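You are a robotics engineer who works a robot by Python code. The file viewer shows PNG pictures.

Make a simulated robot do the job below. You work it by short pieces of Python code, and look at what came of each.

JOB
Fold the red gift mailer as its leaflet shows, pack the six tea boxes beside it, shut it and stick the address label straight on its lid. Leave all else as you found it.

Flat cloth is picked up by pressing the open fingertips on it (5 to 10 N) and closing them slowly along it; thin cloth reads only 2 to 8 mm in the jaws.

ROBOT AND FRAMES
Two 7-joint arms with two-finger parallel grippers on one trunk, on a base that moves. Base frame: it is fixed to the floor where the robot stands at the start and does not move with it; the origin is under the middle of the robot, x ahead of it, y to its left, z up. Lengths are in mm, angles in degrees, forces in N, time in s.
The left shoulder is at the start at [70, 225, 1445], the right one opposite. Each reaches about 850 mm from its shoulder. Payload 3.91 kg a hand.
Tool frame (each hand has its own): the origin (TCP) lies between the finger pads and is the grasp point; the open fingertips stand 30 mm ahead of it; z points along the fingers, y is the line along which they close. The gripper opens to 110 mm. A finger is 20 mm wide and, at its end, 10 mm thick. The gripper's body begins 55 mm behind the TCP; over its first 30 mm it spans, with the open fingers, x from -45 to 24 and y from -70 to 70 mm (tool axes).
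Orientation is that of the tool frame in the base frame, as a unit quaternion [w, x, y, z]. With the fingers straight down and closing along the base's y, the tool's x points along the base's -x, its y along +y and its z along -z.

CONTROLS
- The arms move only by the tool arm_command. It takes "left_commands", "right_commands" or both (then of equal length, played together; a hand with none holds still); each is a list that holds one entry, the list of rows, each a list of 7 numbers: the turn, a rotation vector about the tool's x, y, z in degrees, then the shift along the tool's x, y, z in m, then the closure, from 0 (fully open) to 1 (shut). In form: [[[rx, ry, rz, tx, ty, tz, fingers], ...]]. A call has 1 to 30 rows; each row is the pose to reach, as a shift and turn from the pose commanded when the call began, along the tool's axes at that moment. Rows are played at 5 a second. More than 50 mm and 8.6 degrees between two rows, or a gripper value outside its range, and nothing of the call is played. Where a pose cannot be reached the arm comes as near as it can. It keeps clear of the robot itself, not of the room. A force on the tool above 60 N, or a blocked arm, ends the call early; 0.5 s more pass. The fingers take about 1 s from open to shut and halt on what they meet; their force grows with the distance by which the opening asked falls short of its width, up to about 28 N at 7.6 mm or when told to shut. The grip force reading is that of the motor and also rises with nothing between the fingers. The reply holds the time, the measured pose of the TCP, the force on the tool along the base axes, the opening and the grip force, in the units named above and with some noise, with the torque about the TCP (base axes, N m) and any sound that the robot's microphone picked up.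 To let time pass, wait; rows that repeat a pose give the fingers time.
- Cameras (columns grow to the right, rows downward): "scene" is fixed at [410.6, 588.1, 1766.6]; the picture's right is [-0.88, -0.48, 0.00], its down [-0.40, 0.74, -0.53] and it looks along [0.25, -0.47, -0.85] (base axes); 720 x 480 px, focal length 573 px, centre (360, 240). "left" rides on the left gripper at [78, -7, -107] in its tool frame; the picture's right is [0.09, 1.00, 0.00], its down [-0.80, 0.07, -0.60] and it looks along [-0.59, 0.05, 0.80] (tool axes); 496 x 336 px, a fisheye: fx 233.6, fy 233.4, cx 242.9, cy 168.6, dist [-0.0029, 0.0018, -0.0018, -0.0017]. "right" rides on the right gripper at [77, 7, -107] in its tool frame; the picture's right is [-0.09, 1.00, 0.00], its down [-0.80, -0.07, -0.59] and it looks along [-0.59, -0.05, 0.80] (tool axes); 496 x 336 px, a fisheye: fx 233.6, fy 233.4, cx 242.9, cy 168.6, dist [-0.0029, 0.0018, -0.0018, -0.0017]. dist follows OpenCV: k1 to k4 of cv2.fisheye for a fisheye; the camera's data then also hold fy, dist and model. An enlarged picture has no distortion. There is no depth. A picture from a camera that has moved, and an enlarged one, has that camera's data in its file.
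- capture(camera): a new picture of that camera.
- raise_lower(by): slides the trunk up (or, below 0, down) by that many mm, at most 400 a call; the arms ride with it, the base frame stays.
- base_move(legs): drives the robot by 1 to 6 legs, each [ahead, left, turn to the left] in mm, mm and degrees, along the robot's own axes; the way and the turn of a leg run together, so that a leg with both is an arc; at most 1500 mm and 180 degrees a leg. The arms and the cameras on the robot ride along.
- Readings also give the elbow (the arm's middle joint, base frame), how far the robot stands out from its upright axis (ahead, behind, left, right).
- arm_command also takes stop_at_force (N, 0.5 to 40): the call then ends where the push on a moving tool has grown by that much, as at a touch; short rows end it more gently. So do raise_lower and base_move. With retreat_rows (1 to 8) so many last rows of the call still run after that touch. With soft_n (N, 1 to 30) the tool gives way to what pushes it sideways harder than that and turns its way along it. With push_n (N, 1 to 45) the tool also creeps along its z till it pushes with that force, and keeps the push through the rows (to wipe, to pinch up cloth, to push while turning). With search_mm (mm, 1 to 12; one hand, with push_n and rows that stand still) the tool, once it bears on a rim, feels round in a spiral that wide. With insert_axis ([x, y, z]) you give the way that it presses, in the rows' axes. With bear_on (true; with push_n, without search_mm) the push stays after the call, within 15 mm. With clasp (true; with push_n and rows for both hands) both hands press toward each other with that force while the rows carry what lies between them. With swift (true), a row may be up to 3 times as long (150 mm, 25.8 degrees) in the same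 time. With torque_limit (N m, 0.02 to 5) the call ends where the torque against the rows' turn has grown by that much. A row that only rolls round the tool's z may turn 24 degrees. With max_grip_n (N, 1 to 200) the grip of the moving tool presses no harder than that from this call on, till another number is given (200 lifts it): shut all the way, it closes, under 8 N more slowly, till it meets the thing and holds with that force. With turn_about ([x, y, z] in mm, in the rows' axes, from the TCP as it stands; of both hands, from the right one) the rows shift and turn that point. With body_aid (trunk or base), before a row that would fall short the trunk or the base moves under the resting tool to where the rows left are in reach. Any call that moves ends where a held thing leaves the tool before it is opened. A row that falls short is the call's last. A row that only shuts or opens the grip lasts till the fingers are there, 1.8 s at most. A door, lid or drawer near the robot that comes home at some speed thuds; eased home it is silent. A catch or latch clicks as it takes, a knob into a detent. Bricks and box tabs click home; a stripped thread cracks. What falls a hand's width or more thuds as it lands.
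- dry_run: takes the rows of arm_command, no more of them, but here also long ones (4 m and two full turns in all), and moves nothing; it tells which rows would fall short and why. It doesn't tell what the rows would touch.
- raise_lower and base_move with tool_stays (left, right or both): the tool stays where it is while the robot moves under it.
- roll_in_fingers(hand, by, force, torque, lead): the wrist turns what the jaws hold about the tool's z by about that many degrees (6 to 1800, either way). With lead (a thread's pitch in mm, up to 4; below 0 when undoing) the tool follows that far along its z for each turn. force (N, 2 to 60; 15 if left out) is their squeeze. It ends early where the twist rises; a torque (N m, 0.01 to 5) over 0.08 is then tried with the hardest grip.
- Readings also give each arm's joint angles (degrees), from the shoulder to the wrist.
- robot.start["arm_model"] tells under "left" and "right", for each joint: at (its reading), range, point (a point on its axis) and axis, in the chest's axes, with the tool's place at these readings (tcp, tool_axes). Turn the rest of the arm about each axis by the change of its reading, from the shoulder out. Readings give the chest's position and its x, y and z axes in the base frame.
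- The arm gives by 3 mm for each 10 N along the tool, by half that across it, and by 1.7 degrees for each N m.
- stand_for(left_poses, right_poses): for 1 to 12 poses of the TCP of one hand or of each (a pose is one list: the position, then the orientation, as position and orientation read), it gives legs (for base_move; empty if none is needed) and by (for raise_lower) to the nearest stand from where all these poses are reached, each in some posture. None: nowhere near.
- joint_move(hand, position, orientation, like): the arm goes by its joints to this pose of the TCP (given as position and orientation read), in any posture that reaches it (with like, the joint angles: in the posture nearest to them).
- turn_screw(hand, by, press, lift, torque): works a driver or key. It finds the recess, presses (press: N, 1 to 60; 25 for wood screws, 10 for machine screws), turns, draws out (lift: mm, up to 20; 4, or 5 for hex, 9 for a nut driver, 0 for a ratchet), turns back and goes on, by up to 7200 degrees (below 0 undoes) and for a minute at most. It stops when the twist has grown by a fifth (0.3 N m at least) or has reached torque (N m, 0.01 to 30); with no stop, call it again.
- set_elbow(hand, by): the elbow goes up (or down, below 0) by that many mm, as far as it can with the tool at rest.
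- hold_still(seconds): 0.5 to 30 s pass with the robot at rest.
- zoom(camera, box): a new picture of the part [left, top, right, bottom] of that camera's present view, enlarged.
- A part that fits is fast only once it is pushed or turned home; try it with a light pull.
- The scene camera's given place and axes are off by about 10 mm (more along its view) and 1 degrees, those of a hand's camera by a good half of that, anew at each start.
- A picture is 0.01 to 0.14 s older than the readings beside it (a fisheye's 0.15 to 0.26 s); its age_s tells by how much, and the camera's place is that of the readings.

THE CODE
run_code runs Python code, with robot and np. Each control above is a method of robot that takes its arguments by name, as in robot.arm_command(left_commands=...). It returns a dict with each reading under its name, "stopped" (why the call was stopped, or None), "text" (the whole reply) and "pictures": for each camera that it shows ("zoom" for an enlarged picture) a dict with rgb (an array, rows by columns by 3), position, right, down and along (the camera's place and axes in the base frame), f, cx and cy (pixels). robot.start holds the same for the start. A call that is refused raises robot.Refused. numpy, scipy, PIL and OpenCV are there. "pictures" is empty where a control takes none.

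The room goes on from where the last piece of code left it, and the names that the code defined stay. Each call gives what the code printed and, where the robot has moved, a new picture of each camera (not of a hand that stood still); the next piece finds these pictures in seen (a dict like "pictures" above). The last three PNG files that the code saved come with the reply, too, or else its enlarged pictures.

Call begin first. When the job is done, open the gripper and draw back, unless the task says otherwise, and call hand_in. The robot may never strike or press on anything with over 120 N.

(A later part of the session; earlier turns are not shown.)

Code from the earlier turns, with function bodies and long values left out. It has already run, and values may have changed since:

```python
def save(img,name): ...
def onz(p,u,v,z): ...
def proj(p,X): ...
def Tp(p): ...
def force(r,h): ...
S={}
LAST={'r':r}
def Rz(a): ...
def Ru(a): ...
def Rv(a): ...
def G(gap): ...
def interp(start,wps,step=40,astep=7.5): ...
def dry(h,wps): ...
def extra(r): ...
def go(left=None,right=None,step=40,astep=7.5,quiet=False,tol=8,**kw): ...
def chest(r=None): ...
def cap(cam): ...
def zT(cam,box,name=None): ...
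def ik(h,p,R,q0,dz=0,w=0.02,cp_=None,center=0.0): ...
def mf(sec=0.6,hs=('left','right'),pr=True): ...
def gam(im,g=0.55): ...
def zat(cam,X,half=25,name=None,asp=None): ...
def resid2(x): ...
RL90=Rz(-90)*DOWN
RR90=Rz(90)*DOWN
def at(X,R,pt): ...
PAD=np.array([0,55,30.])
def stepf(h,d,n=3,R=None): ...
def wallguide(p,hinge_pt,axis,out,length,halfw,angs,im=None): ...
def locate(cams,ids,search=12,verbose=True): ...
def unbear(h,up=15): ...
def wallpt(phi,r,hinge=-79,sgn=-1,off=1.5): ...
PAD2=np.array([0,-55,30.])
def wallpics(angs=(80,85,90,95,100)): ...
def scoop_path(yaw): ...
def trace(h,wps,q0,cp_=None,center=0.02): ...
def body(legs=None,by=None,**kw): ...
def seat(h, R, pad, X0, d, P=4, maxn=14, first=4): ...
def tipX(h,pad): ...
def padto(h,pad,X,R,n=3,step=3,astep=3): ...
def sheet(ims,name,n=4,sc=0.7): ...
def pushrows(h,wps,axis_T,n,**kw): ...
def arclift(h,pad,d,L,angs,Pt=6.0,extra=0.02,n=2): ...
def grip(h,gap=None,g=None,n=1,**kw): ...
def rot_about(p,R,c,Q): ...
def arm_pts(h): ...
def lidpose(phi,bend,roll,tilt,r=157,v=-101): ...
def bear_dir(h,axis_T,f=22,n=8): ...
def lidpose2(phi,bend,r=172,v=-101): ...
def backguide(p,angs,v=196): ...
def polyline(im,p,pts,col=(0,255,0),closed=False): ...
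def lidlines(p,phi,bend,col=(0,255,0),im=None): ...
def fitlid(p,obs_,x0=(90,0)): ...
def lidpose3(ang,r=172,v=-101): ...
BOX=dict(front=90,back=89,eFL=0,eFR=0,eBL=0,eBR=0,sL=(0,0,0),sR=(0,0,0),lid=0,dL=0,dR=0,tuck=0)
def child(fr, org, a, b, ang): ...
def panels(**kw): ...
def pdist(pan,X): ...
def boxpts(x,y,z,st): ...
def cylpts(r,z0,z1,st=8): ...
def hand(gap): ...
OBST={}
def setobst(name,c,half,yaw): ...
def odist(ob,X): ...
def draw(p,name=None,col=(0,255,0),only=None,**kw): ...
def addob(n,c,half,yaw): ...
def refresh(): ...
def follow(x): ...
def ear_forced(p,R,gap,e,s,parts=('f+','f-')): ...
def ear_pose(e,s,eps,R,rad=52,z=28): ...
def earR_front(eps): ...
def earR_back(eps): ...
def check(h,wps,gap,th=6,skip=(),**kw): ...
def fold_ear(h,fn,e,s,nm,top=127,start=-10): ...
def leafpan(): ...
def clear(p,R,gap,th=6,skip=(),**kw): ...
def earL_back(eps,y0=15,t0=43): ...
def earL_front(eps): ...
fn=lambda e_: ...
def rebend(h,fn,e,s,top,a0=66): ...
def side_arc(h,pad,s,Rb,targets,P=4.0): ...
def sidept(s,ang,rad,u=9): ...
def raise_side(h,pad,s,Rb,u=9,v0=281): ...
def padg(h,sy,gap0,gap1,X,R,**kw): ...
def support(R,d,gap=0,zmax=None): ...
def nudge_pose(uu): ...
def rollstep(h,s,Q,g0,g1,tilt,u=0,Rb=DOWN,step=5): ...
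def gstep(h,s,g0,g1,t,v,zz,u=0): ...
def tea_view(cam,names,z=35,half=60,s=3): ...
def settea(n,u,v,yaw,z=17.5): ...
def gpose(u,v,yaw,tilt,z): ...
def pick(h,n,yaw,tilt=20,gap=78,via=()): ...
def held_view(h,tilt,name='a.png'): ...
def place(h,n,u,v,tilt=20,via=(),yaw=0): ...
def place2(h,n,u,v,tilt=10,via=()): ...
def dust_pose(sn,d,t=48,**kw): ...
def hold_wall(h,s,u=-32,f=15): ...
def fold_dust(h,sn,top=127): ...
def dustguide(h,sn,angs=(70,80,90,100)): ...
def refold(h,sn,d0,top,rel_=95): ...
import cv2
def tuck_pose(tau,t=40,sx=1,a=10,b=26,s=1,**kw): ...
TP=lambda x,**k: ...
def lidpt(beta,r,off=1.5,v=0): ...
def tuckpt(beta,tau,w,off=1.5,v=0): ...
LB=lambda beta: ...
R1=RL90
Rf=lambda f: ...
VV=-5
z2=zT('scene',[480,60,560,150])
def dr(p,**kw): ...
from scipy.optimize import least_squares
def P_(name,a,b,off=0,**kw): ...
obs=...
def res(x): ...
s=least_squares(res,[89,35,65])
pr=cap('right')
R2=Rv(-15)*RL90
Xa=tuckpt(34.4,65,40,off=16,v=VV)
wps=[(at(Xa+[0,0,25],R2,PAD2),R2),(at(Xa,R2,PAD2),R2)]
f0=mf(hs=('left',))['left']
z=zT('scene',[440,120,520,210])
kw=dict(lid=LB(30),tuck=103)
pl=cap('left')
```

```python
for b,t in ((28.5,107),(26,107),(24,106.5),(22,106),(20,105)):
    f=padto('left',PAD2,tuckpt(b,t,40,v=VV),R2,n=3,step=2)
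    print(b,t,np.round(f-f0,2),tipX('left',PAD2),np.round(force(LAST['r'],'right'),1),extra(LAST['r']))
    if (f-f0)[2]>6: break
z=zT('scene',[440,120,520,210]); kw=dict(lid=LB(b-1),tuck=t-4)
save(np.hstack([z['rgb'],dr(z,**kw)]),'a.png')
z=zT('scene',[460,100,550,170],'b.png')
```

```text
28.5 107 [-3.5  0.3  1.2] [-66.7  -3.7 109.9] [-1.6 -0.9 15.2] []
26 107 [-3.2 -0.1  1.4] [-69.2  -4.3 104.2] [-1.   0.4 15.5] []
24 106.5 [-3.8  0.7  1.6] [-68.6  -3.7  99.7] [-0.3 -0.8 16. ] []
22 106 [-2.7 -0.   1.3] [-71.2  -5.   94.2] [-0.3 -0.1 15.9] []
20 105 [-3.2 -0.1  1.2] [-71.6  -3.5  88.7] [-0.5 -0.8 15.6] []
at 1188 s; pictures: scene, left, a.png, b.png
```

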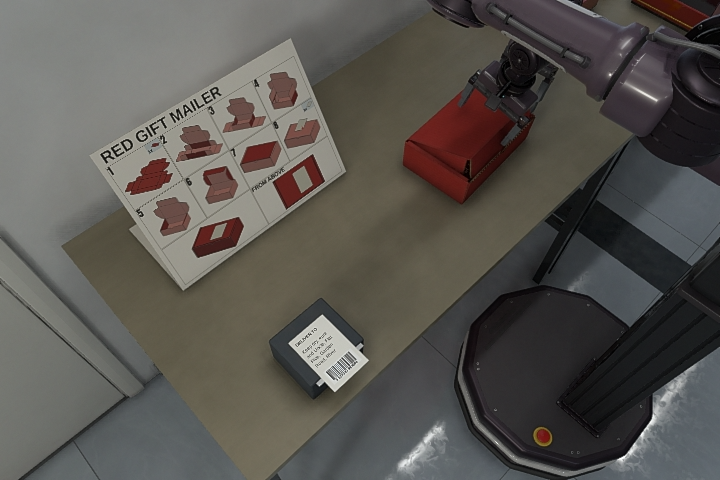

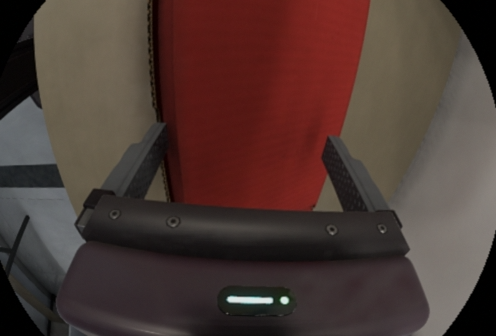

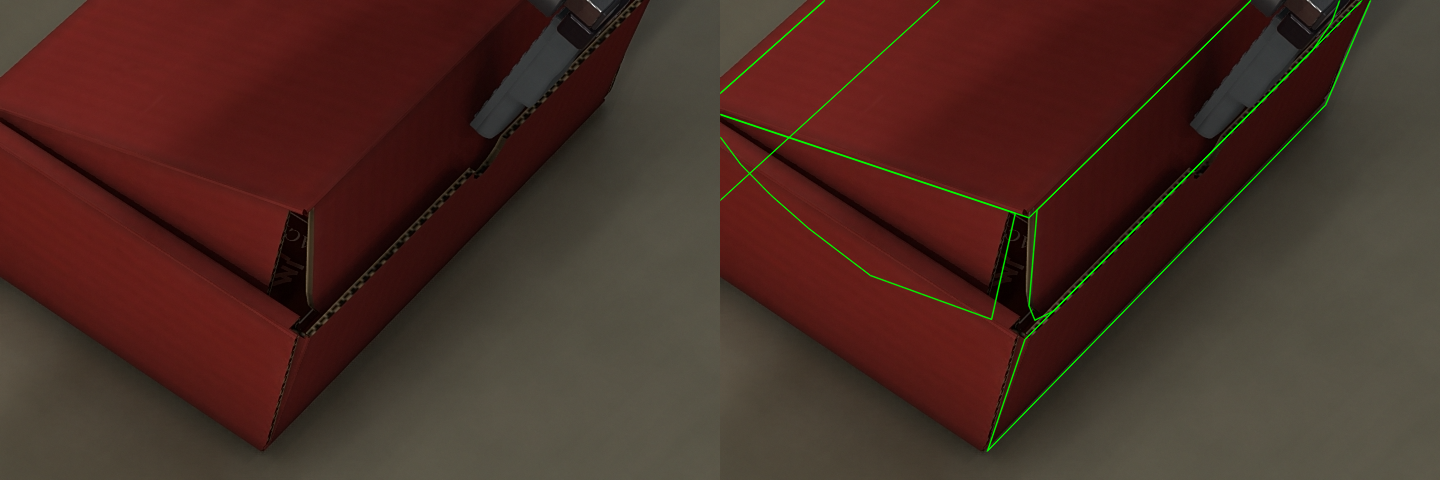

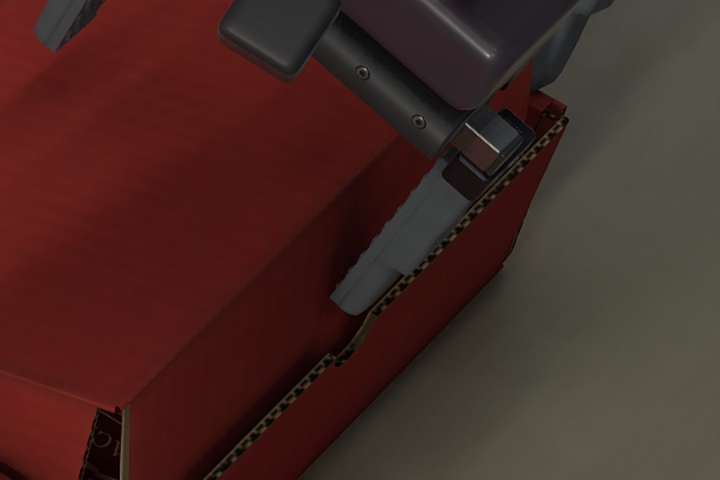

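```python
f=padto('left',PAD2,tuckpt(17.8,103,40,v=VV),R2,n=3,step=2); print(np.round(f-f0,2),tipX('left',PAD2))
X=S['left'][0]+R2.apply(PAD2)
for du in (-3,-6,-10,-16):
    f=padto('left',PAD2,X+[du,0,0.5],R2,n=3,step=2); print(du,np.round(f-f0,2),tipX('left',PAD2),extra(LAST['r']))
go(left=[(S['left'][0]+[-8,0,70],)],step=8)
z=zT('scene',[440,120,520,210]); kw=dict(lid=LB(17),tuck=95)
save(np.hstack([z['rgb'],dr(z,**kw)]),'a.png')
z=zT('scene',[380,50,560,220],'b.png')
```

```text
[-1.8  0.3  1.1] [-74.   -4.4  81.8]
-3 [ 0.   0.5 -0.2] [-76.7  -4.8  82.7] []
-6 [-0.1  0.4 -0.5] [-81.  -4.  82.] []
-10 [-0.5  0.2  0.1] [-82.9  -4.3  82.2] []
-16 [0.1 0.3 0.1] [-89.5  -3.7  81.6] []
 left: p=[-51.7  -4.1 195.7] err=[-0.6  0.9  0.1] aerr=0.4 F=[-0.3  0.4  0.8] gap=109.5 gf=0.2 j=[ 101    8 -119  112  -65  -14  106]
at 1196 s; pictures: scene, left, a.png, b.png
```

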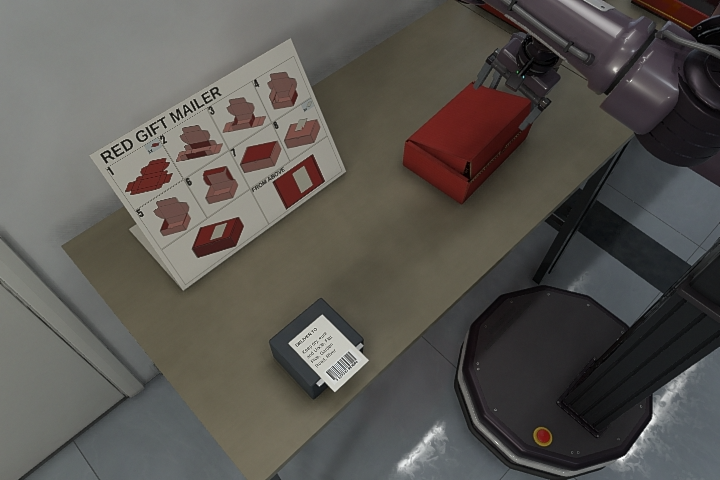

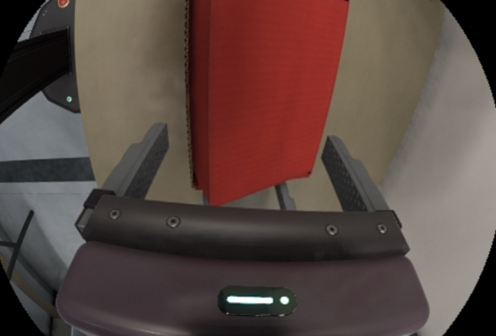

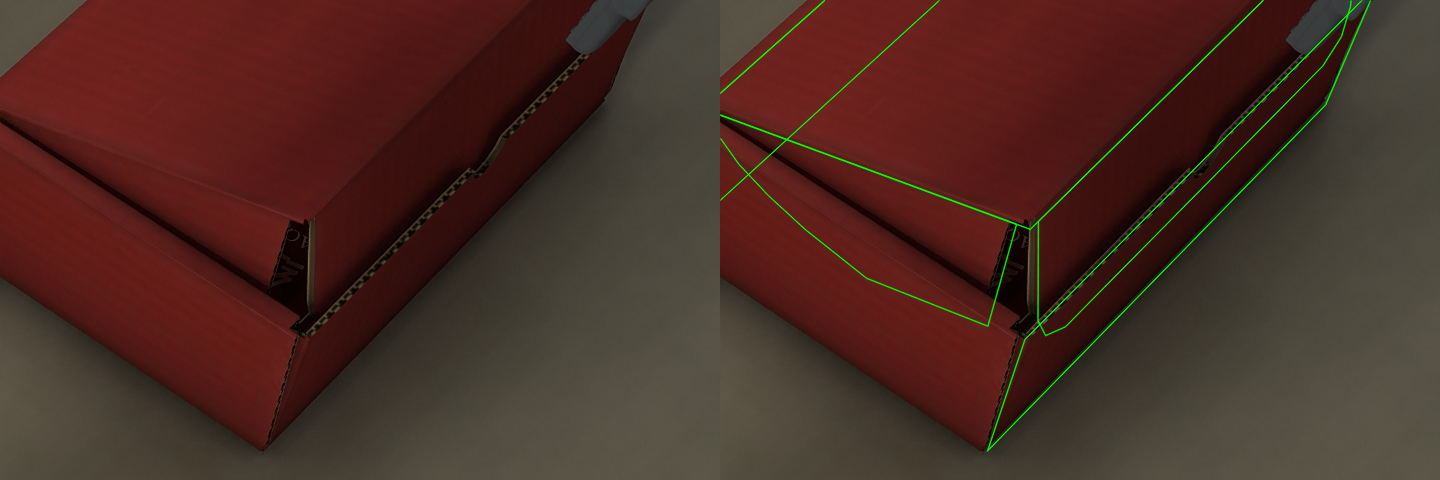

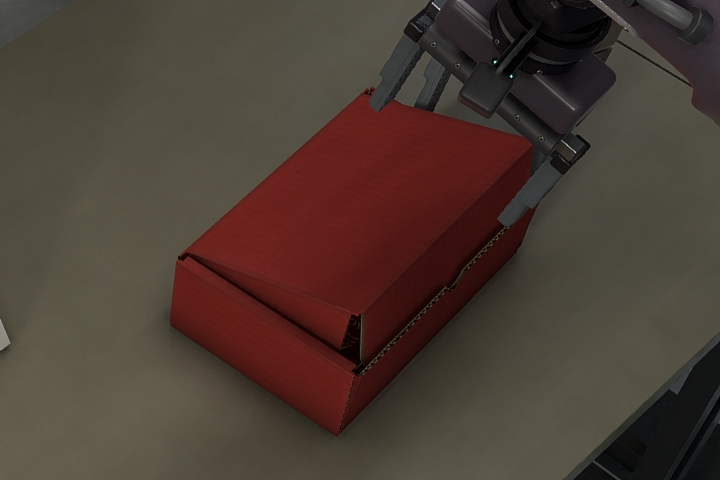

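```python
BOX['tuck']=97; BOX['lid']=LB(18)
Xa=lidpt(18,138,off=14,v=VV)
wps=[(at(Xa+[0,0,30],R1,PAD),R1),(at(Xa,R1,PAD),R1)]
check('left',wps,110,th=5); print(dry('left',wps))
go(left=wps,step=10,astep=4)
f0=mf(hs=('left',))['left']
for b in (17,13,9,6,3,1.5,0):
    f=padto('left',PAD,lidpt(b,138,v=VV),R1,n=3,step=2.5)
    print(b,np.round(f-f0,2),tipX('left',PAD),np.round(force(LAST['r'],'right'),1),extra(LAST['r']))
    if np.linalg.norm(f-f0)>10: break
z=zT('scene',[440,120,520,210],'a.png')
z=zT('scene',[380,50,560,220],'b.png')
```

```text
check left {}
every row is in reach
 left: p=[-104.3   -5.2  161.5] err=[-1.3 -0.2  1. ] aerr=0.5 F=[ 0.2 -0.1  0.4] gap=109.5 gf=0.1 j=[  95    8 -118  109  -62   -5  102]
   left p [-104.2   -5.1  161.8] cmd [-102.9   -5.   160.5] meanF [-0.24, 0.16, 0.05]
17 [ 0.2 -0.1  2. ] [-52.5  -4.1 117.5] [-0.3 -0.7 14.8] []
13 [0.7 0.3 1.5] [-55.8  -4.2 108.1] [-1.1 -0.2 15.3] []
9 [-0.1  0.2  1.3] [-56.2  -5.5  97.9] [-0.7 -0.5 15.6] []
6 [ 0.7 -0.2  1.2] [-58.2  -4.9  91.5] [-1.8 -0.6 15.6] []
3 [-0.1  0.4  1.1] [-57.8  -5.9  84.6] [-1.3 -1.  15.5] []
1.5 [0.6 0.2 1.1] [-60.1  -3.9  79.9] [-0.7 -1.5 15.2] []
0 [0.6 0.1 1.1] [-58.6  -5.2  76.9] [-1.8 -0.9 15.5] []
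at 1209 s; pictures: scene, left, a.png, b.png
```

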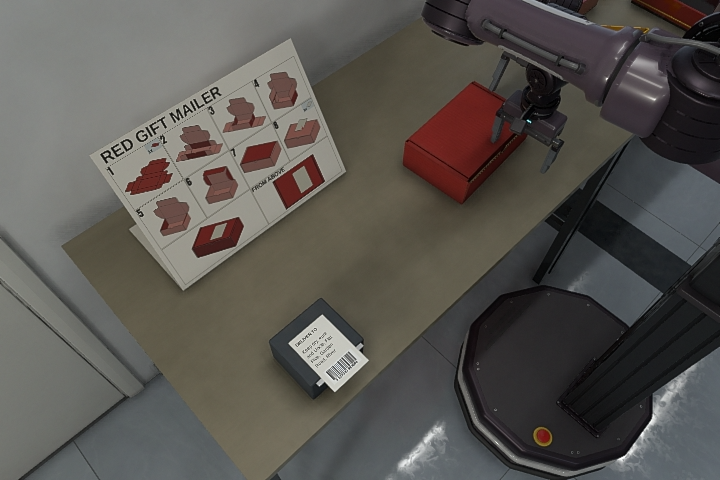

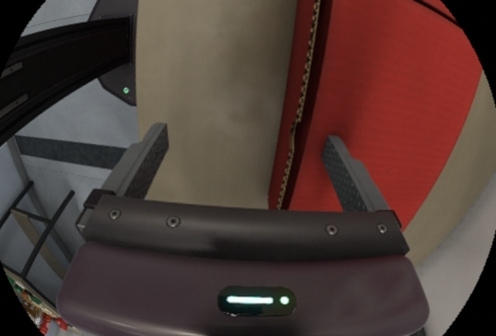

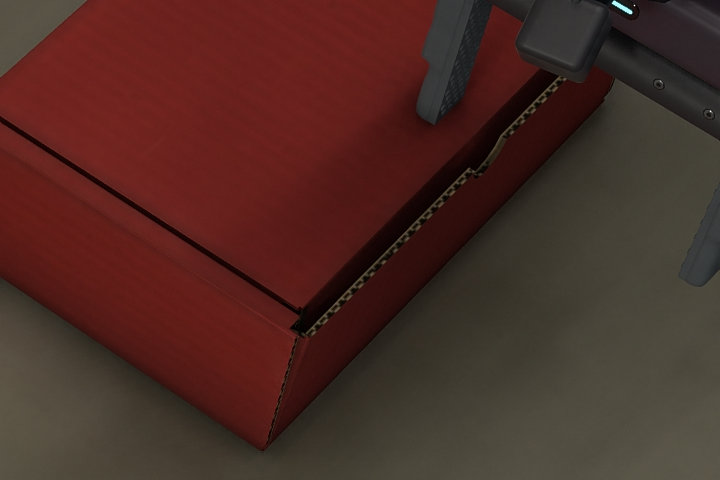

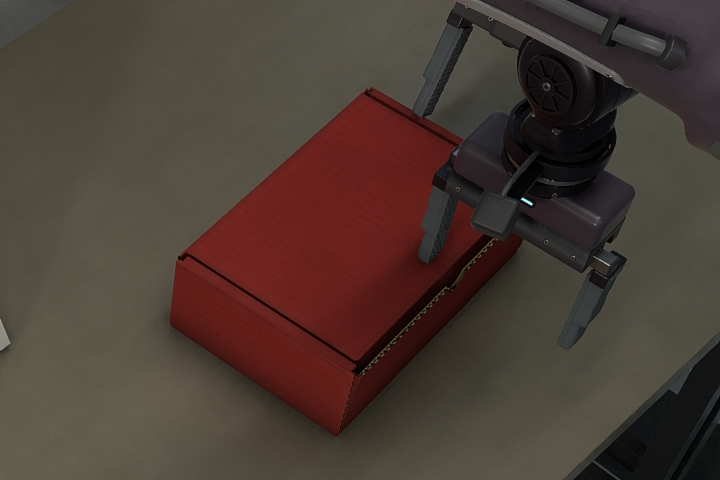

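```python
X=S['left'][0]+R1.apply(PAD)
for dz in (1.5,3,4.5,6,7.5):
    f=padto('left',PAD,X-[0,0,dz],R1,n=4,step=1.5)
    print(dz,np.round(f-f0,2),tipX('left',PAD),np.round(force(LAST['r'],'right'),1),extra(LAST['r']))
    if (f-f0)[2]>6: break
z=zT('scene',[440,120,520,210],'a0.png')
for dz in (3,0,-3,-6,-10,-15):
    f=padto('left',PAD,X-[0,0,dz],R1,n=4,step=1.5)
    print(dz,np.round(f-f0,2),tipX('left',PAD),extra(LAST['r']))
go(left=[(S['left'][0]+[0,0,60],)],step=10)
mf(2)
z=zT('scene',[440,120,520,210],'a.png')
z=zT('scene',[380,50,560,220],'b.png')
```

```text
1.5 [0.7 0.3 0.9] [-58.7  -5.7  74.2] [-0.7 -1.  14.3] []
3 [0.3 0.3 0.8] [-57.8  -5.5  73.3] [-0.8 -0.6 16.6] []
4.5 [ 1.1 -0.1  1.5] [-60.6  -4.2  72.2] [-0.3 -1.2 16.1] []
6 [-0.   1.   5.3] [-60.5  -4.2  71.9] [-0.4 -0.3 15.7] []
7.5 [-0.5  1.5  8.6] [-60.4  -5.3  71.9] [-0.5 -0.8 15.7] []
3 [ 0.1 -0.  -0.2] [-59.3  -4.7  73.1] []
0 [0.1 0.  0.1] [-58.9  -3.7  76.3] []
-3 [ 0.6 -0.   0. ] [-59.   -5.   78.2] []
-6 [ 0.5 -0.4 -0. ] [-60.5  -4.2  82.4] []
-10 [ 0.1 -0.2  0.2] [-58.8  -4.9  87.1] []
-15 [ 0.1 -0.2 -0.3] [-60.1  -5.1  90.2] []
 left: p=[-114.2   -4.9  181. ] err=[-0.2  0.1  0. ] aerr=0.3 F=[-0.6 -0.4  0.3] gap=109.8 gf=0.1 j=[  96    9 -117  112  -64   -4  105]
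   left p [-114.2   -4.9  180.7] cmd [-114.   -5.  181.] meanF [-0.12, 0.23, -0.02]
   right p [ -12.8 -139.7  101.2] cmd [ -14.2 -138.9  101.3] meanF [-0.46, -1.02, 15.57]
at 1226 s; pictures: scene, left, a0.png, a.png, b.png
```

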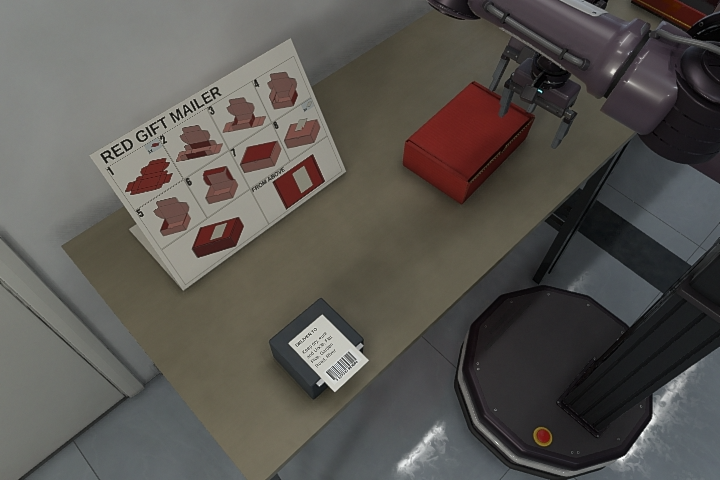

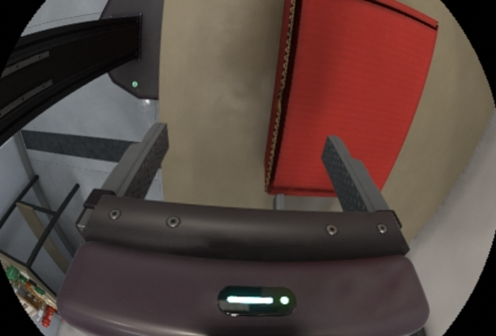

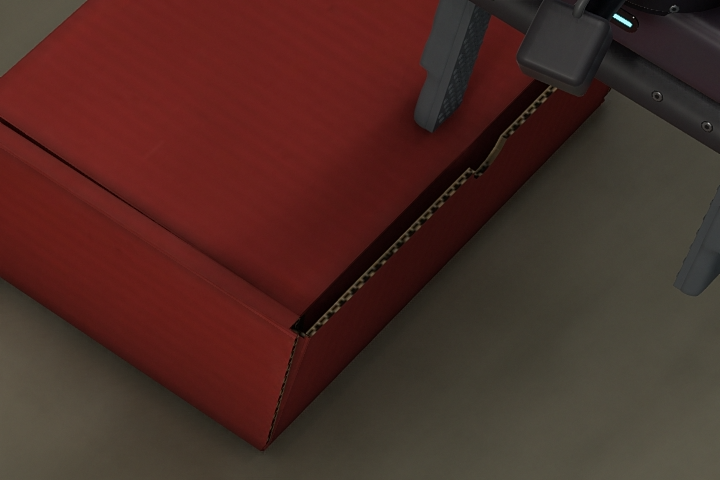

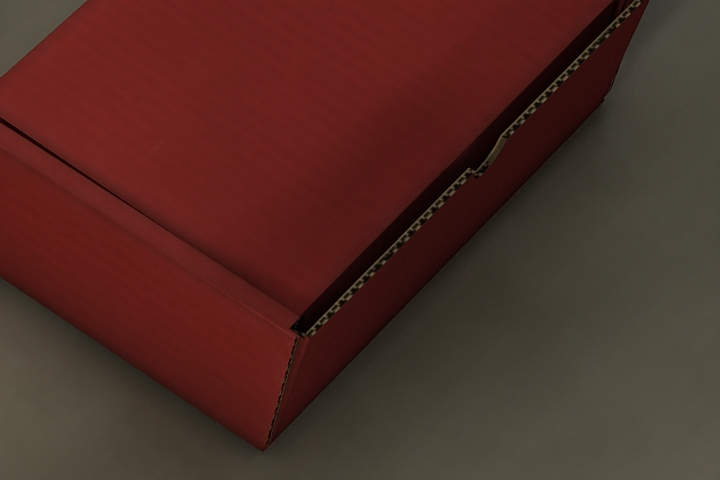

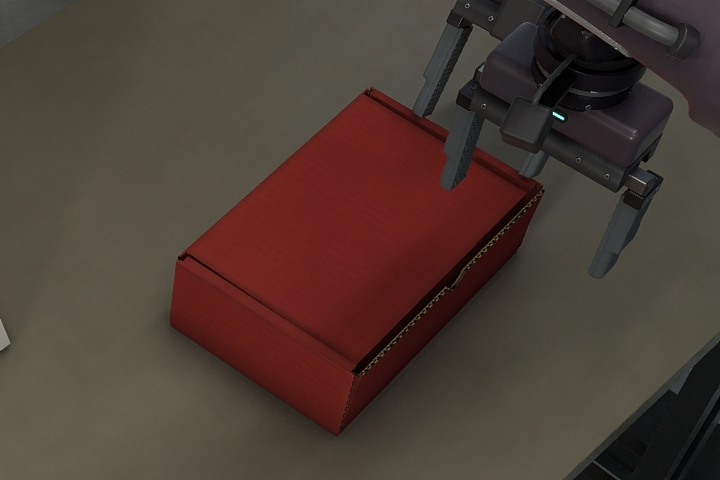

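```python
BOX.update(lid=LB(-1.7),tuck=86)
unbear('right',15)
go(right=[(S['right'][0]+[-20,-50,90],)],step=20)
go(left=[(S['left'][0]+[0,0,40],)],step=20,quiet=True)
z=zT('scene',[380,50,560,220],'b.png')
zl=zT('scene',[260,290,390,410],'label.png')
print(chest())
```

```text
right: p=[ -34.5 -190.1  206.5] err=[-0.1  0.   0.2] aerr=0.0 F=[-0.3  0.3 -0.3] gap=88.3 gf=0.2 j=[ 53  60 -64 109 -74   0  38]
(array([-437.5,   15.2,  549.7]), array([[ 1. ,  0.1,  0. ],
       [-0.1,  1. , -0. ],
       [-0. ,  0. ,  1. ]]))
at 1230 s; pictures: scene, right, left, b.png, label.png
```

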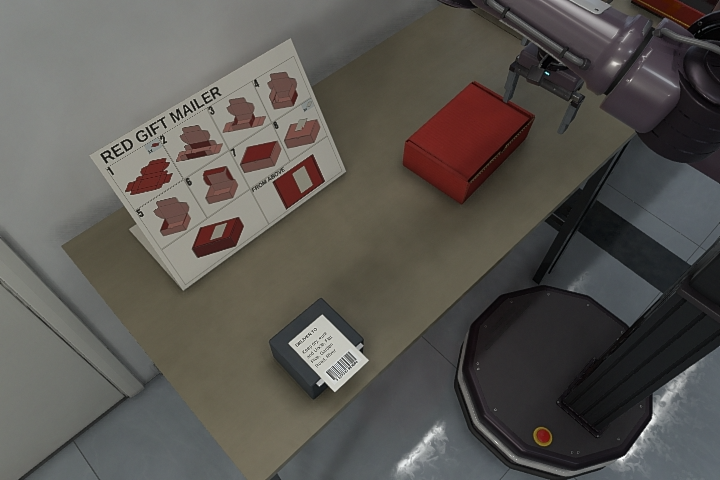

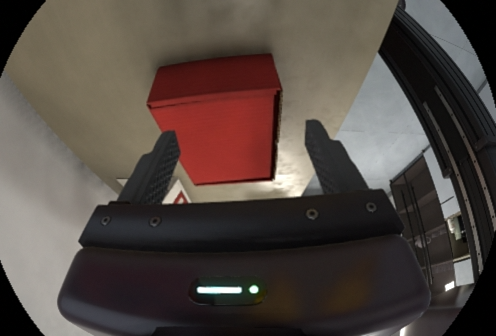

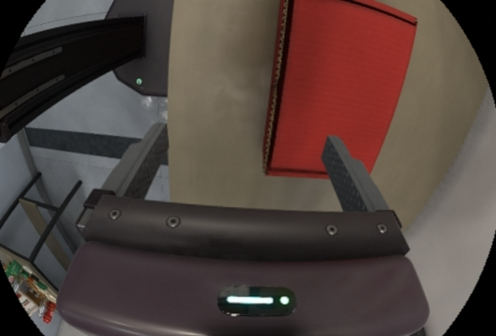

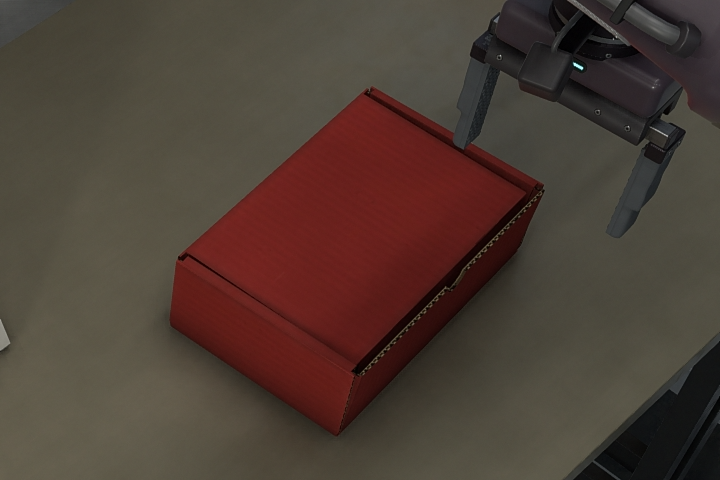

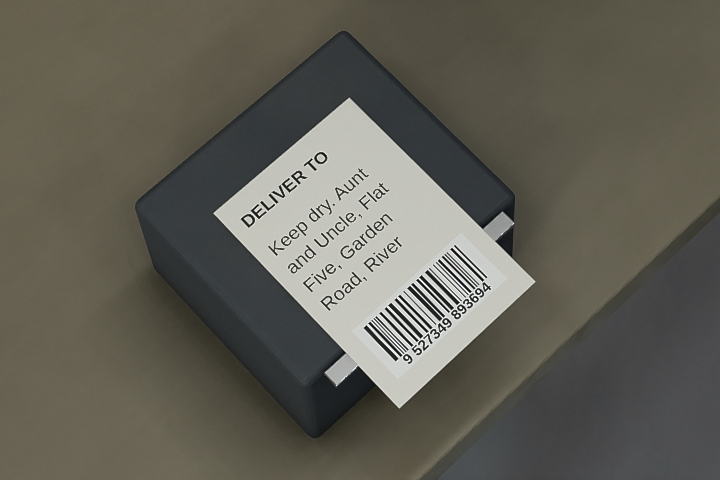

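```python
LC=[(349,98),(214,212),(399,408),(535,282)]
for zz in (50,60,70):
    C=np.array([onz(zl,*c,zz) for c in LC]); print(zz,C.round(1).tolist(),[round(np.linalg.norm(C[i]-C[(i+1)%4]),1) for i in range(4)])
print('disp bottom corners',[onz(zl,*c,0).round(0) for c in [(317,438),(157,277)]])
print('table edge',[onz(zl,*c,0).round(0) for c in [(420,475),(715,200)]])
ps=cap('scene'); print([onz(ps,*c,0).round(0) for c in [(62,246),(247,478),(300,449),(560,208),(630,140)]])
Rg=Rv(-90)*RL90; print(Rg.as_matrix().round(2))
cp,cM=chest()
def scan(p,R,cps,h='left',seeds=([40,30,-90,90,40,0,-40],[10,30,-60,90,40,20,-40],[-20,20,-20,90,0,0,-90],[20,40,-90,90,30,20,-50])):
    for c in cps:
        best=None
        for s_ in seeds:
            q,e,m,pts=ik(h,p,R,s_,cp_=np.array(c,float),center=0.05)
            if e<1 and (best is None or m>best[1]): best=(q,m,pts)
        print('  chest',c, 'none' if best is None else (np.round(best[0]).astype(int),'marg',round(best[1]),'elb',best[2][3].round(0),'wr',best[2][4].round(0)))
print('pick'); scan([-185,555,62],Rg,[(u,v,z) for u in (-437,-560,-680) for v in (15,200,330) for z in (550,400)])
print('place'); scan([-72,-10,95],Rv(10)*Rg,[(u,v,z) for u in (-437,-560,-680) for v in (15,-120) for z in (550,400)])
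```

```text
50 [[-50.9, 514.2, 50.0], [-44.6, 591.1, 50.0], [-161.2, 600.7, 50.0], [-167.4, 523.4, 50.0]] [np.float64(77.2), np.float64(117.0), np.float64(77.6), np.float64(116.8)]
60 [[-54.4, 517.2, 60.0], [-48.2, 593.4, 60.0], [-163.6, 602.8, 60.0], [-169.7, 526.3, 60.0]] [np.float64(76.4), np.float64(115.7), np.float64(76.8), np.float64(115.6)]
70 [[-58.0, 520.3, 70.0], [-51.8, 595.6, 70.0], [-165.9, 605.0, 70.0], [-171.9, 529.3, 70.0]] [np.float64(75.6), np.float64(114.5), np.float64(75.9), np.float64(114.3)]
disp bottom corners [array([-132.,  623.,    0.]), array([-30., 618.,   0.])]
table edge [array([-176.,  605.,    0.]), array([-191.,  425.,   -0.])]
[array([453., 735.,   0.]), array([-140.,  784.,    0.]), array([-171.,  697.,    0.]), array([-236.,   -9.,   -0.]), array([-255., -281.,    0.])]
[[ 0.  0.  1.]
 [ 1.  0.  0.]
 [-0.  1. -0.]]
pick
  chest (-437, 15, 550) (array([-43,  25,  20,  62,  11,  64, -48]), 'marg', 23, 'elb', array([-515.,  379.,  342.]), 'wr', array([-408.,  510.,  112.]))
  chest (-437, 15, 400) (array([-50,   8,  58,  95, -40,  45, -69]), 'marg', 16, 'elb', array([-569.,  305.,  203.]), 'wr', array([-428.,  536.,  111.]))
  chest (-437, 200, 550) (array([-45,  31, -24,  79,  63,  41, -35]), 'marg', 21, 'elb', array([-517.,  579.,  355.]), 'wr', array([-432.,  515.,   90.]))
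  chest (-437, 200, 400) (array([-65,  61, -30, 114,  83,  21, -38]), 'marg', 1, 'elb', array([-470.,  684.,  320.]), 'wr', array([-445.,  533.,   79.]))
  chest (-437, 330, 550) (array([-42,  23, -36,  85,  63,  38, -52]), 'marg', 21, 'elb', array([-522.,  667.,  331.]), 'wr', array([-434.,  526.,   99.]))
  chest (-437, 330, 400) (array([-53,  45, -44, 121,  73,  26, -65]), 'marg', 11, 'elb', array([-509.,  764.,  258.]), 'wr', array([-442.,  541.,   92.]))
  chest (-560, 15, 550) (array([-29,  29,  17,  59,   2,  53, -55]), 'marg', 37, 'elb', array([-574.,  392.,  314.]), 'wr', array([-420.,  520.,  111.]))
  chest (-560, 15, 400) (array([-48,  25,  38,  95,  -9,  35, -52]), 'marg', 18, 'elb', array([-655.,  383.,  209.]), 'wr', array([-436.,  528.,   96.]))
  chest (-560, 200, 550) (array([-37,  17,   3,  84,  15,  40, -65]), 'marg', 29, 'elb', array([-630.,  517.,  311.]), 'wr', array([-432.,  534.,  106.]))
  chest (-560, 200, 400) (array([-54,  13,  18, 118,   4,  23, -66]), 'marg', 12, 'elb', array([-697.,  509.,  216.]), 'wr', array([-444.,  543.,   89.]))
  chest (-560, 330, 550) (array([-36,  11, -13,  88,  25,  36, -73]), 'marg', 30, 'elb', array([-632.,  611.,  300.]), 'wr', array([-436.,  542.,  104.]))
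  chest (-560, 330, 400) (array([-32,  48, -45, 119,  66,   7, -64]), 'marg', 18, 'elb', array([-561.,  770.,  215.]), 'wr', array([-449.,  551.,   70.]))
  chest (-680, 15, 550) (array([ -7,  32,   9,  45,  -3,  49, -59]), 'marg', 43, 'elb', array([-597.,  397.,  298.]), 'wr', array([-424.,  526.,  111.]))
  chest (-680, 15, 400) (array([-29,  35,  26,  84,  -5,  27, -50]), 'marg', 37, 'elb', array([-687.,  421.,  183.]), 'wr', array([-442.,  533.,   88.]))
  chest (-680, 200, 550) (array([-19,  18,   2,  73,   9,  33, -67]), 'marg', 41, 'elb', array([-663.,  516.,  274.]), 'wr', array([-438.,  539.,  100.]))
  chest (-680, 200, 400) (array([-33,  24,   9, 107,   8,  11, -63]), 'marg', 33, 'elb', array([-721.,  551.,  161.]), 'wr', array([-449.,  548.,   75.]))
  chest (-680, 330, 550) (array([-18,   9, -11,  78,  20,  29, -75]), 'marg', 32, 'elb', array([-667.,  599.,  262.]), 'wr', array([-441.,  545.,   97.]))
  chest (-680, 330, 400) (array([-29,  17, -10, 111,  21,   6, -77]), 'marg', 33, 'elb', array([-712.,  642.,  139.]), 'wr', array([-450.,  553.,   70.]))
place
  chest (-437, 15, 550) (array([-17,   2, -58,  82,  63,  11, -80]), 'marg', 21, 'elb', array([-435.,  231.,  261.]), 'wr', array([-329.,  -12.,  154.]))
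  chest (-437, 15, 400) (array([ -29,    0,  -57,  115,   56,    6, -109]), 'marg', 23, 'elb', array([-491.,  229.,  133.]), 'wr', array([-331.,   -7.,  148.]))
  chest (-437, -120, 550) (array([-36,  10, -31, 100,  38,  17, -83]), 'marg', 30, 'elb', array([-514.,  151.,  301.]), 'wr', array([-326.,  -13.,  162.]))
  chest (-437, -120, 400) (array([-25,  32, -57, 129,  67,  -5, -91]), 'marg', 15, 'elb', array([-445.,  252.,  158.]), 'wr', array([-334.,  -10.,  135.]))
  chest (-560, 15, 550) (array([  1,   1, -58,  71,  60,  -2, -72]), 'marg', 24, 'elb', array([-461.,  221.,  251.]), 'wr', array([-333.,   -9.,  138.]))
  chest (-560, 15, 400) (array([ -1,   4, -57, 102,  63, -15, -97]), 'marg', 21, 'elb', array([-470.,  238.,  100.]), 'wr', array([-334.,  -12.,  121.]))
  chest (-560, -120, 550) (array([ -4,  23, -53,  87,  54,  -5, -64]), 'marg', 30, 'elb', array([-480.,  200.,  267.]), 'wr', array([-334.,   -7.,  135.]))
  chest (-560, -120, 400) (array([ -5,  30, -51, 117,  58, -22, -82]), 'marg', 26, 'elb', array([-479.,  238.,  134.]), 'wr', array([-332.,   -6.,  113.]))
  chest (-680, 15, 550) (array([ 28,   0, -76,  47,  57, -21, -45]), 'marg', 23, 'elb', array([-456.,  205.,  287.]), 'wr', array([-331.,    9.,  121.]))
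  chest (-680, 15, 400) (array([ 21,   6, -58,  84,  56, -28, -78]), 'marg', 28, 'elb', array([-479.,  240.,  124.]), 'wr', array([-330.,   -3.,  106.]))
  chest (-680, -120, 550) (array([ 13,  18, -53,  69,  45,  -9, -55]), 'marg', 39, 'elb', array([-514.,  169.,  271.]), 'wr', array([-334.,   -3.,  132.]))
  chest (-680, -120, 400) (array([ 15,  29, -51,  99,  46, -30, -66]), 'marg', 38, 'elb', array([-508.,  225.,  143.]), 'wr', array([-329.,    5.,  105.]))
at 1230 s; pictures: none, as the robot has not moved
```

```python
Rlook=Ru(50)*RR90
wps=[(np.array([-90,-200,230.]),Rlook)]
print(dry('right',wps)); check('right',wps,88)
go(right=wps,step=20)
pr=cap('right'); im=cv2.resize(pr['rgb'],None,fx=2,fy=2)
for X in ([-170,565,65],[-300,570,80],[-450,570,100],[-550,570,100],[-520,400,340]):
    uv=np.ravel(proj(pr,np.array(X,float)))*2; cv2.circle(im,(int(uv[0]),int(uv[1])),5,(0,255,0),1)
save(np.ascontiguousarray(im[::-1,::-1]),'a.png'); print(ps['position'])
```

```text
every row is in reach
check right {}
 right: p=[ -91.2 -200.3  229.9] err=[-1.2 -0.3 -0.1] aerr=0.1 F=[ 0.2  0.3 -0.2] gap=88.3 gf=0.0 j=[ 38  79 -59 116 -51  27  30]
[-376.1  796.5  972.7]
at 1232 s; pictures: scene, right, a.png
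```

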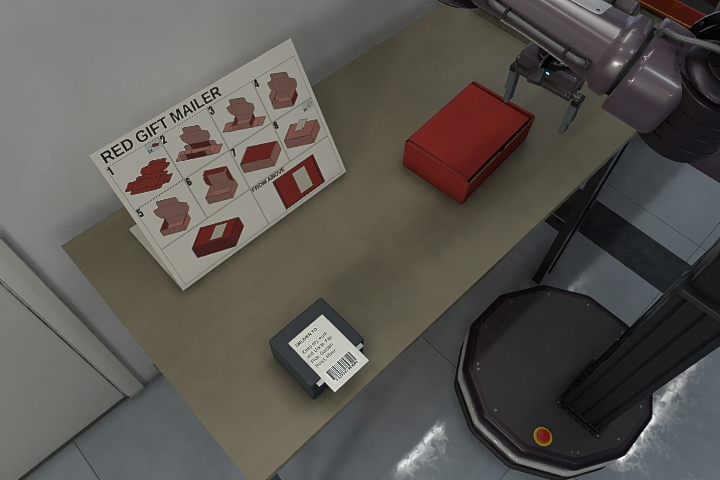

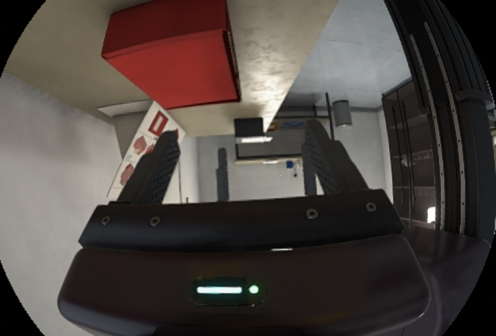

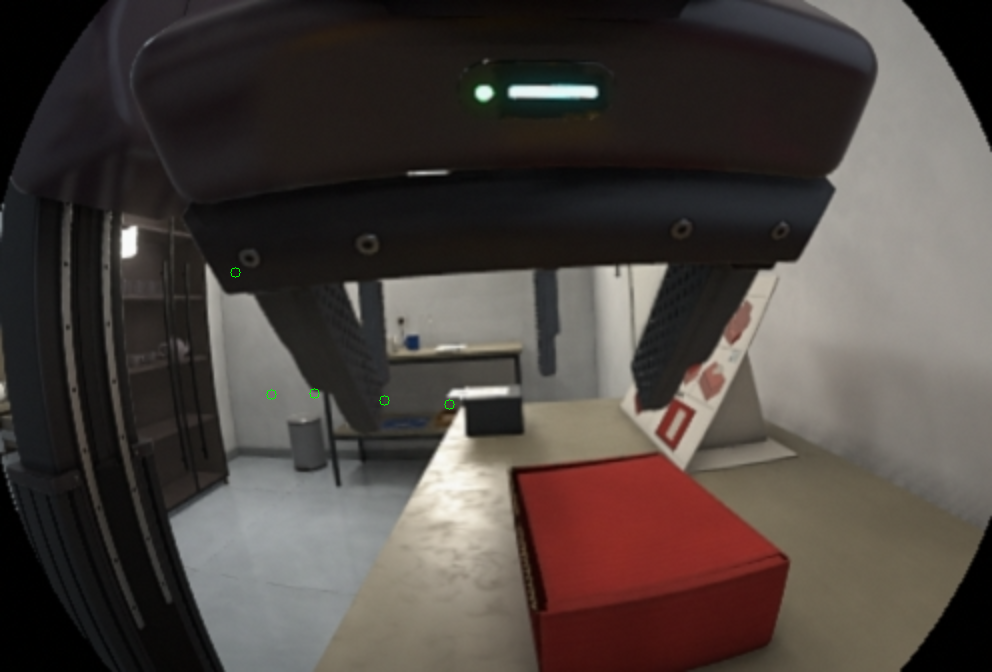

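```python
print(OBST.keys() if isinstance(OBST,dict) else len(OBST))
Pg=lambda pitch,yaw=-4.6: Rz(yaw)*Rv(-90+pitch)*RL90
wps=[(np.array([-110,200,225.]),Pg(75,0),G(60)),(np.array([-140,400,210.]),Pg(50,0),G(40)),(np.array([-230,540,170.]),Pg(20)),(np.array([-240,560,150.]),Pg(12))]
check('left',wps,60)
print(dry('left',wps))
trace('left',interp(S['left'],wps,step=80,astep=20),LAST['r']['left_joint angles'])
```

```text
dict_keys(['tray', 'printer', 'mint', 'rose', 'green', 'jasmine', 'white', 'black'])
check left {}
left hand would fall short: row 3, 4, 5, 6, 7 (row 3: joint 4 at its end (1 is at the shoulder); short by 86.0 mm and 10.0 degrees; another posture of the arm reaches the last pose; with body_aid the robot looks for a place from which the rows are in reach)
   [-112.7   63.3  222.3] [ 102   24 -116  128  -68   -9  105] err 0.0 marg 16 elb [-70.2 316.1 601.3] wr [-125.1   60.4  486.5]
   [-111.3  131.7  223.7] [ 102   39 -119  137  -69  -19   98] err 0.0 marg 7 elb [-102.8  390.9  593.2] wr [-133.5  128.3  485. ]
   [-110.  200.  225.] [  93   63 -112  143  -74  -30   80] err 0.0 marg 1 elb [-184.2  479.8  550.2] wr [-140.7  206.1  481. ]
   [-120.   266.7  220. ] [  92   92 -120  144  -56  -40   45] err 27.2 marg 0 elb [-328.4  531.3  541.4] wr [-172.4  308.2  454.8]
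   [-130.   333.3  215. ] [  94  127 -131  144  -30  -35   -5] err 17.2 marg 0 elb [-504.9  491.1  527.6] wr [-261.7  384.2  422.8]
   [-140.  400.  210.] [  71  131 -126  139   -2  -17  -19] err 0.0 marg 5 elb [-515.6  481.   598.7] wr [-313.7  421.2  405.7]
   [-170.   446.7  196.7] [  35  117 -122  128   43   -3  -18] err 0.0 marg 16 elb [-412.1  511.8  643.6] wr [-373.6  456.7  366. ]
   [-200.   493.3  183.3] [  11  101 -118  111   76    2  -11] err 0.0 marg 8 elb [-350.8  529.9  589.7] wr [-429.   503.7  316.2]
   [-230.  540.  170.] [  36   95 -147   95   84    5   -2] err 30.1 marg 0 elb [-356.8  532.5  555.2] wr [-460.6  551.6  289.8]
   [-240.  560.  150.] [-66  64 -25  73  84  25   2] err 6.4 marg 0 elb [-457.   504.9  477.3] wr [-491.4  549.7  197.3]
at 1232 s; pictures: scene
```

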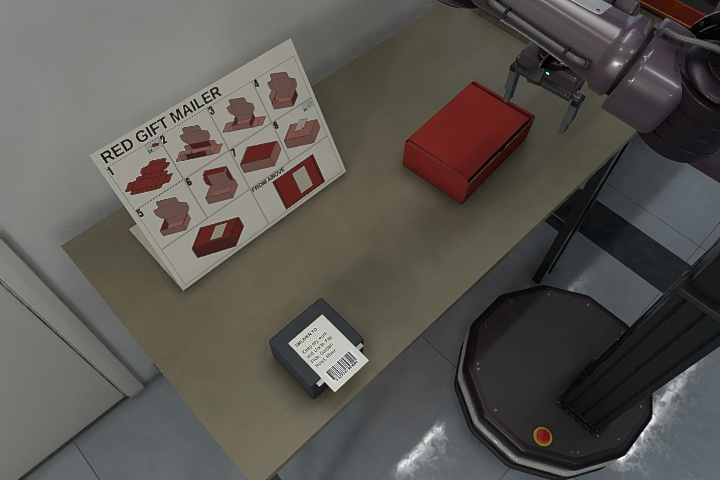

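```python
body(legs=[[-110,80,0]])
wps=[(np.array([-130,110,200.]),Pg(55,0),G(60)),(np.array([-110,200,180.]),Pg(25,0),G(40)),(np.array([-150,400,165.]),Pg(15)),(np.array([-240,560,150.]),Pg(12))]
check('left',wps,60)
print(dry('left',wps))
trace('left',interp(S['left'],wps,step=80,astep=20),LAST['r']['left_joint angles'])
```

```text
[] None [91.8, -42.6, -17.2] [-541.7  102.5  550.1]
 left: p=[-219.7   84.3  222. ] err=[0. 0. 0.] aerr=0.0 F=[-1.3 -0.   0.2] gap=109.8 gf=0.0 j=[ 100   11 -112  116  -68    0  107]
 right: p=[-196.6 -111.9  229.8] err=[0. 0. 0.] aerr=0.0 F=[0.9 0.5 1.1] gap=88.3 gf=0.1 j=[ 38  79 -59 116 -51  27  30]
check left {}
left hand would fall short: row 3, 4, 5, 6, 7 (row 3: joint 3, 5 at its end (1 is at the shoulder); short by 27.0 mm and 9.0 degrees; another posture of the arm reaches the last pose; with body_aid the robot looks for a place from which the rows are in reach)
   [-174.8   97.1  211. ] [ 101   10 -117  118  -69  -18  110] err 0.0 marg 15 elb [-162.6  331.8  599.3] wr [-232.6   88.7  466.7]
   [-130.  110.  200.] [  97    7 -122  116  -73  -39  115] err 0.0 marg 11 elb [-159.7  320.2  578. ] wr [-237.1   89.9  427.9]
   [-120.  155.  190.] [  93    4 -132  118  -83  -59  133] err 0.0 marg 1 elb [-158.9  303.9  555.1] wr [-265.1  111.1  373. ]
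   [-110.  200.  180.] [  76   27 -125  117  -67  -95  100] err 0.0 marg 17 elb [-188.5  424.8  471.1] wr [-245.4  186.6  324.2]
   [-123.3  266.7  175. ] [  82   27 -142  120  -72 -101  118] err 0.0 marg 5 elb [-183.5  427.6  495.6] wr [-263.7  235.4  300.1]
   [-136.7  333.3  170. ] [  78   34 -147  117  -84 -114  134] err 8.6 marg 0 elb [-203.9  463.7  481.3] wr [-274.   287.4  267.9]
   [-150.  400.  165.] [  76   41 -147  114  -84 -115  138] err 57.7 marg 0 elb [-223.6  493.2  478.9] wr [-269.8  321.2  255.6]
   [-180.   453.3  160. ] [  73   47 -147  113  -84 -115  142] err 93.3 marg 0 elb [-246.1  518.8  474.6] wr [-279.8  353.   244.4]
   [-210.   506.7  155. ] [  69   52 -147  109  -84 -115  147] err 126.6 marg 0 elb [-268.3  537.7  467.4] wr [-291.6  389.5  224.3]
   [-240.  560.  150.] [  63   55 -147  101  -84 -115  155] err 155.7 marg 0 elb [-288.9  549.4  455.1] wr [-308.5  434.5  194.3]
at 1233 s; pictures: scene, right, left
```

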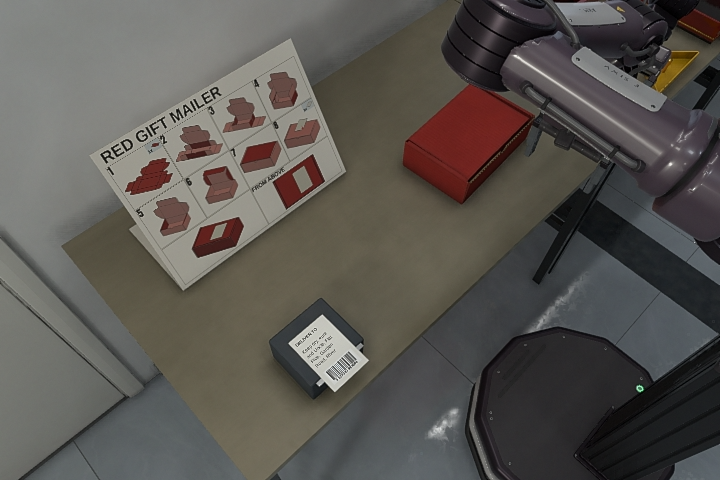

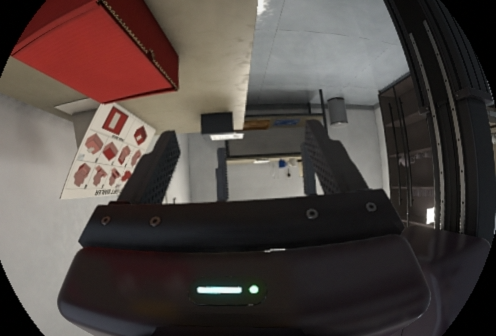

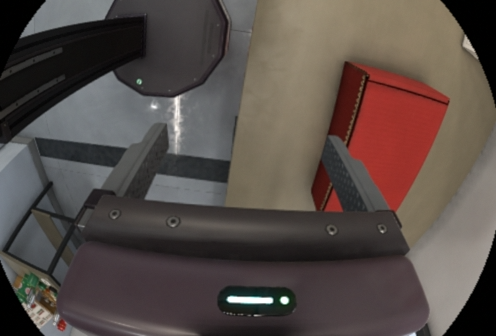

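```python
wps=[(np.array([-130,130,230.]),Ru(-45)*RL90,G(60)),(np.array([-100,170,220.]),tuck_pose(55,45,1,back=87,lid=0)[1],G(40)),(np.array([-120,260,190.]),Pg(15,-35)),(np.array([-180,430,170.]),Pg(12,-20)),(np.array([-240,560,150.]),Pg(12))]
check('left',wps,60)
print(dry('left',wps))
trace('left',interp(S['left'],wps,step=80,astep=20),LAST['r']['left_joint angles'])
```

```text
check left {}
every row is in reach
   [-189.8   99.5  224.7] [  92   32 -107  120  -61   -7   89] err 0.0 marg 23 elb [-184.8  443.9  552.9] wr [-181.   167.6  480.2]
   [-159.9  114.8  227.3] [  83   48 -102  120  -48   -4   71] err 0.0 marg 24 elb [-232.1  515.7  521. ] wr [-155.5  248.3  456.1]
   [-130.  130.  230.] [ 73  58 -96 116 -37   8  57] err 0.0 marg 28 elb [-274.2  552.   498.4] wr [-138.6  312.9  420.9]
   [-120.   143.3  226.7] [ 67  64 -94 121 -27  -4  40] err 0.0 marg 23 elb [-304.2  571.2  490.2] wr [-171.9  333.3  403.8]
   [-110.   156.7  223.3] [ 57  69 -93 124 -11 -11  19] err 0.0 marg 20 elb [-332.8  584.5  480.8] wr [-206.9  352.6  371.5]
   [-100.  170.  220.] [ 47  70 -93 123   9 -10  -4] err 0.0 marg 21 elb [-352.1  589.   467.2] wr [-240.2  366.   328.1]
   [-110.  215.  205.] [ 36  74 -93 123  26  -9 -25] err 0.0 marg 21 elb [-379.1  598.1  466.8] wr [-287.3  389.5  294.7]
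   [-120.  260.  190.] [ 25  74 -93 118  42  -2 -41] err 0.0 marg 26 elb [-396.   599.8  458.2] wr [-328.8  409.   256.5]
   [-140.   316.7  183.3] [ 17  79 -91 117  51   2 -39] err 0.0 marg 27 elb [-416.   608.7  475.8] wr [-363.5  443.   249.1]
   [-160.   373.3  176.7] [  9  82 -89 114  60   6 -34] err 0.0 marg 24 elb [-428.4  613.3  488.7] wr [-395.5  476.2  240.2]
   [-180.  430.  170.] [  1  83 -87 109  69   8 -28] err 0.0 marg 15 elb [-436.2  615.3  494.7] wr [-425.1  509.8  229.5]
   [-210.  495.  160.] [-11  83 -82 102  78   6 -21] err 0.0 marg 6 elb [-446.3  615.6  493.3] wr [-463.9  543.2  217.6]
   [-240.  560.  150.] [-43  79 -50  94  81   6 -14] err 0.0 marg 3 elb [-479.8  614.2  488.8] wr [-498.3  573.2  206.8]
at 1233 s; pictures: scene
```

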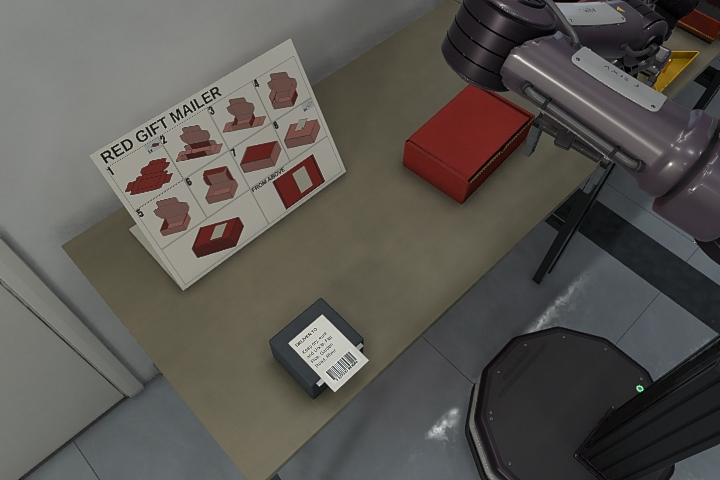

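```python
go(left=wps,step=25,astep=5)
print(Tp(LAST['r']['left_elbow']) if 'left_elbow' in LAST['r'] else [k for k in LAST['r'] if 'elb' in k])
za=zat('left',[-115,560,68],half=75,name='a.png')
zl=zT('scene',[260,290,390,410],'label.png')
```

```text
left: p=[-238.8  558.9  150.3] err=[ 1.2 -1.1  0.3] aerr=0.3 F=[ 0.   0.  -0.5] gap=40.4 gf=0.1 j=[-30  80 -66  94  84   3 -14]
[-468.8  617.1  484.2]
at 1243 s; pictures: scene, left, a.png, label.png
```

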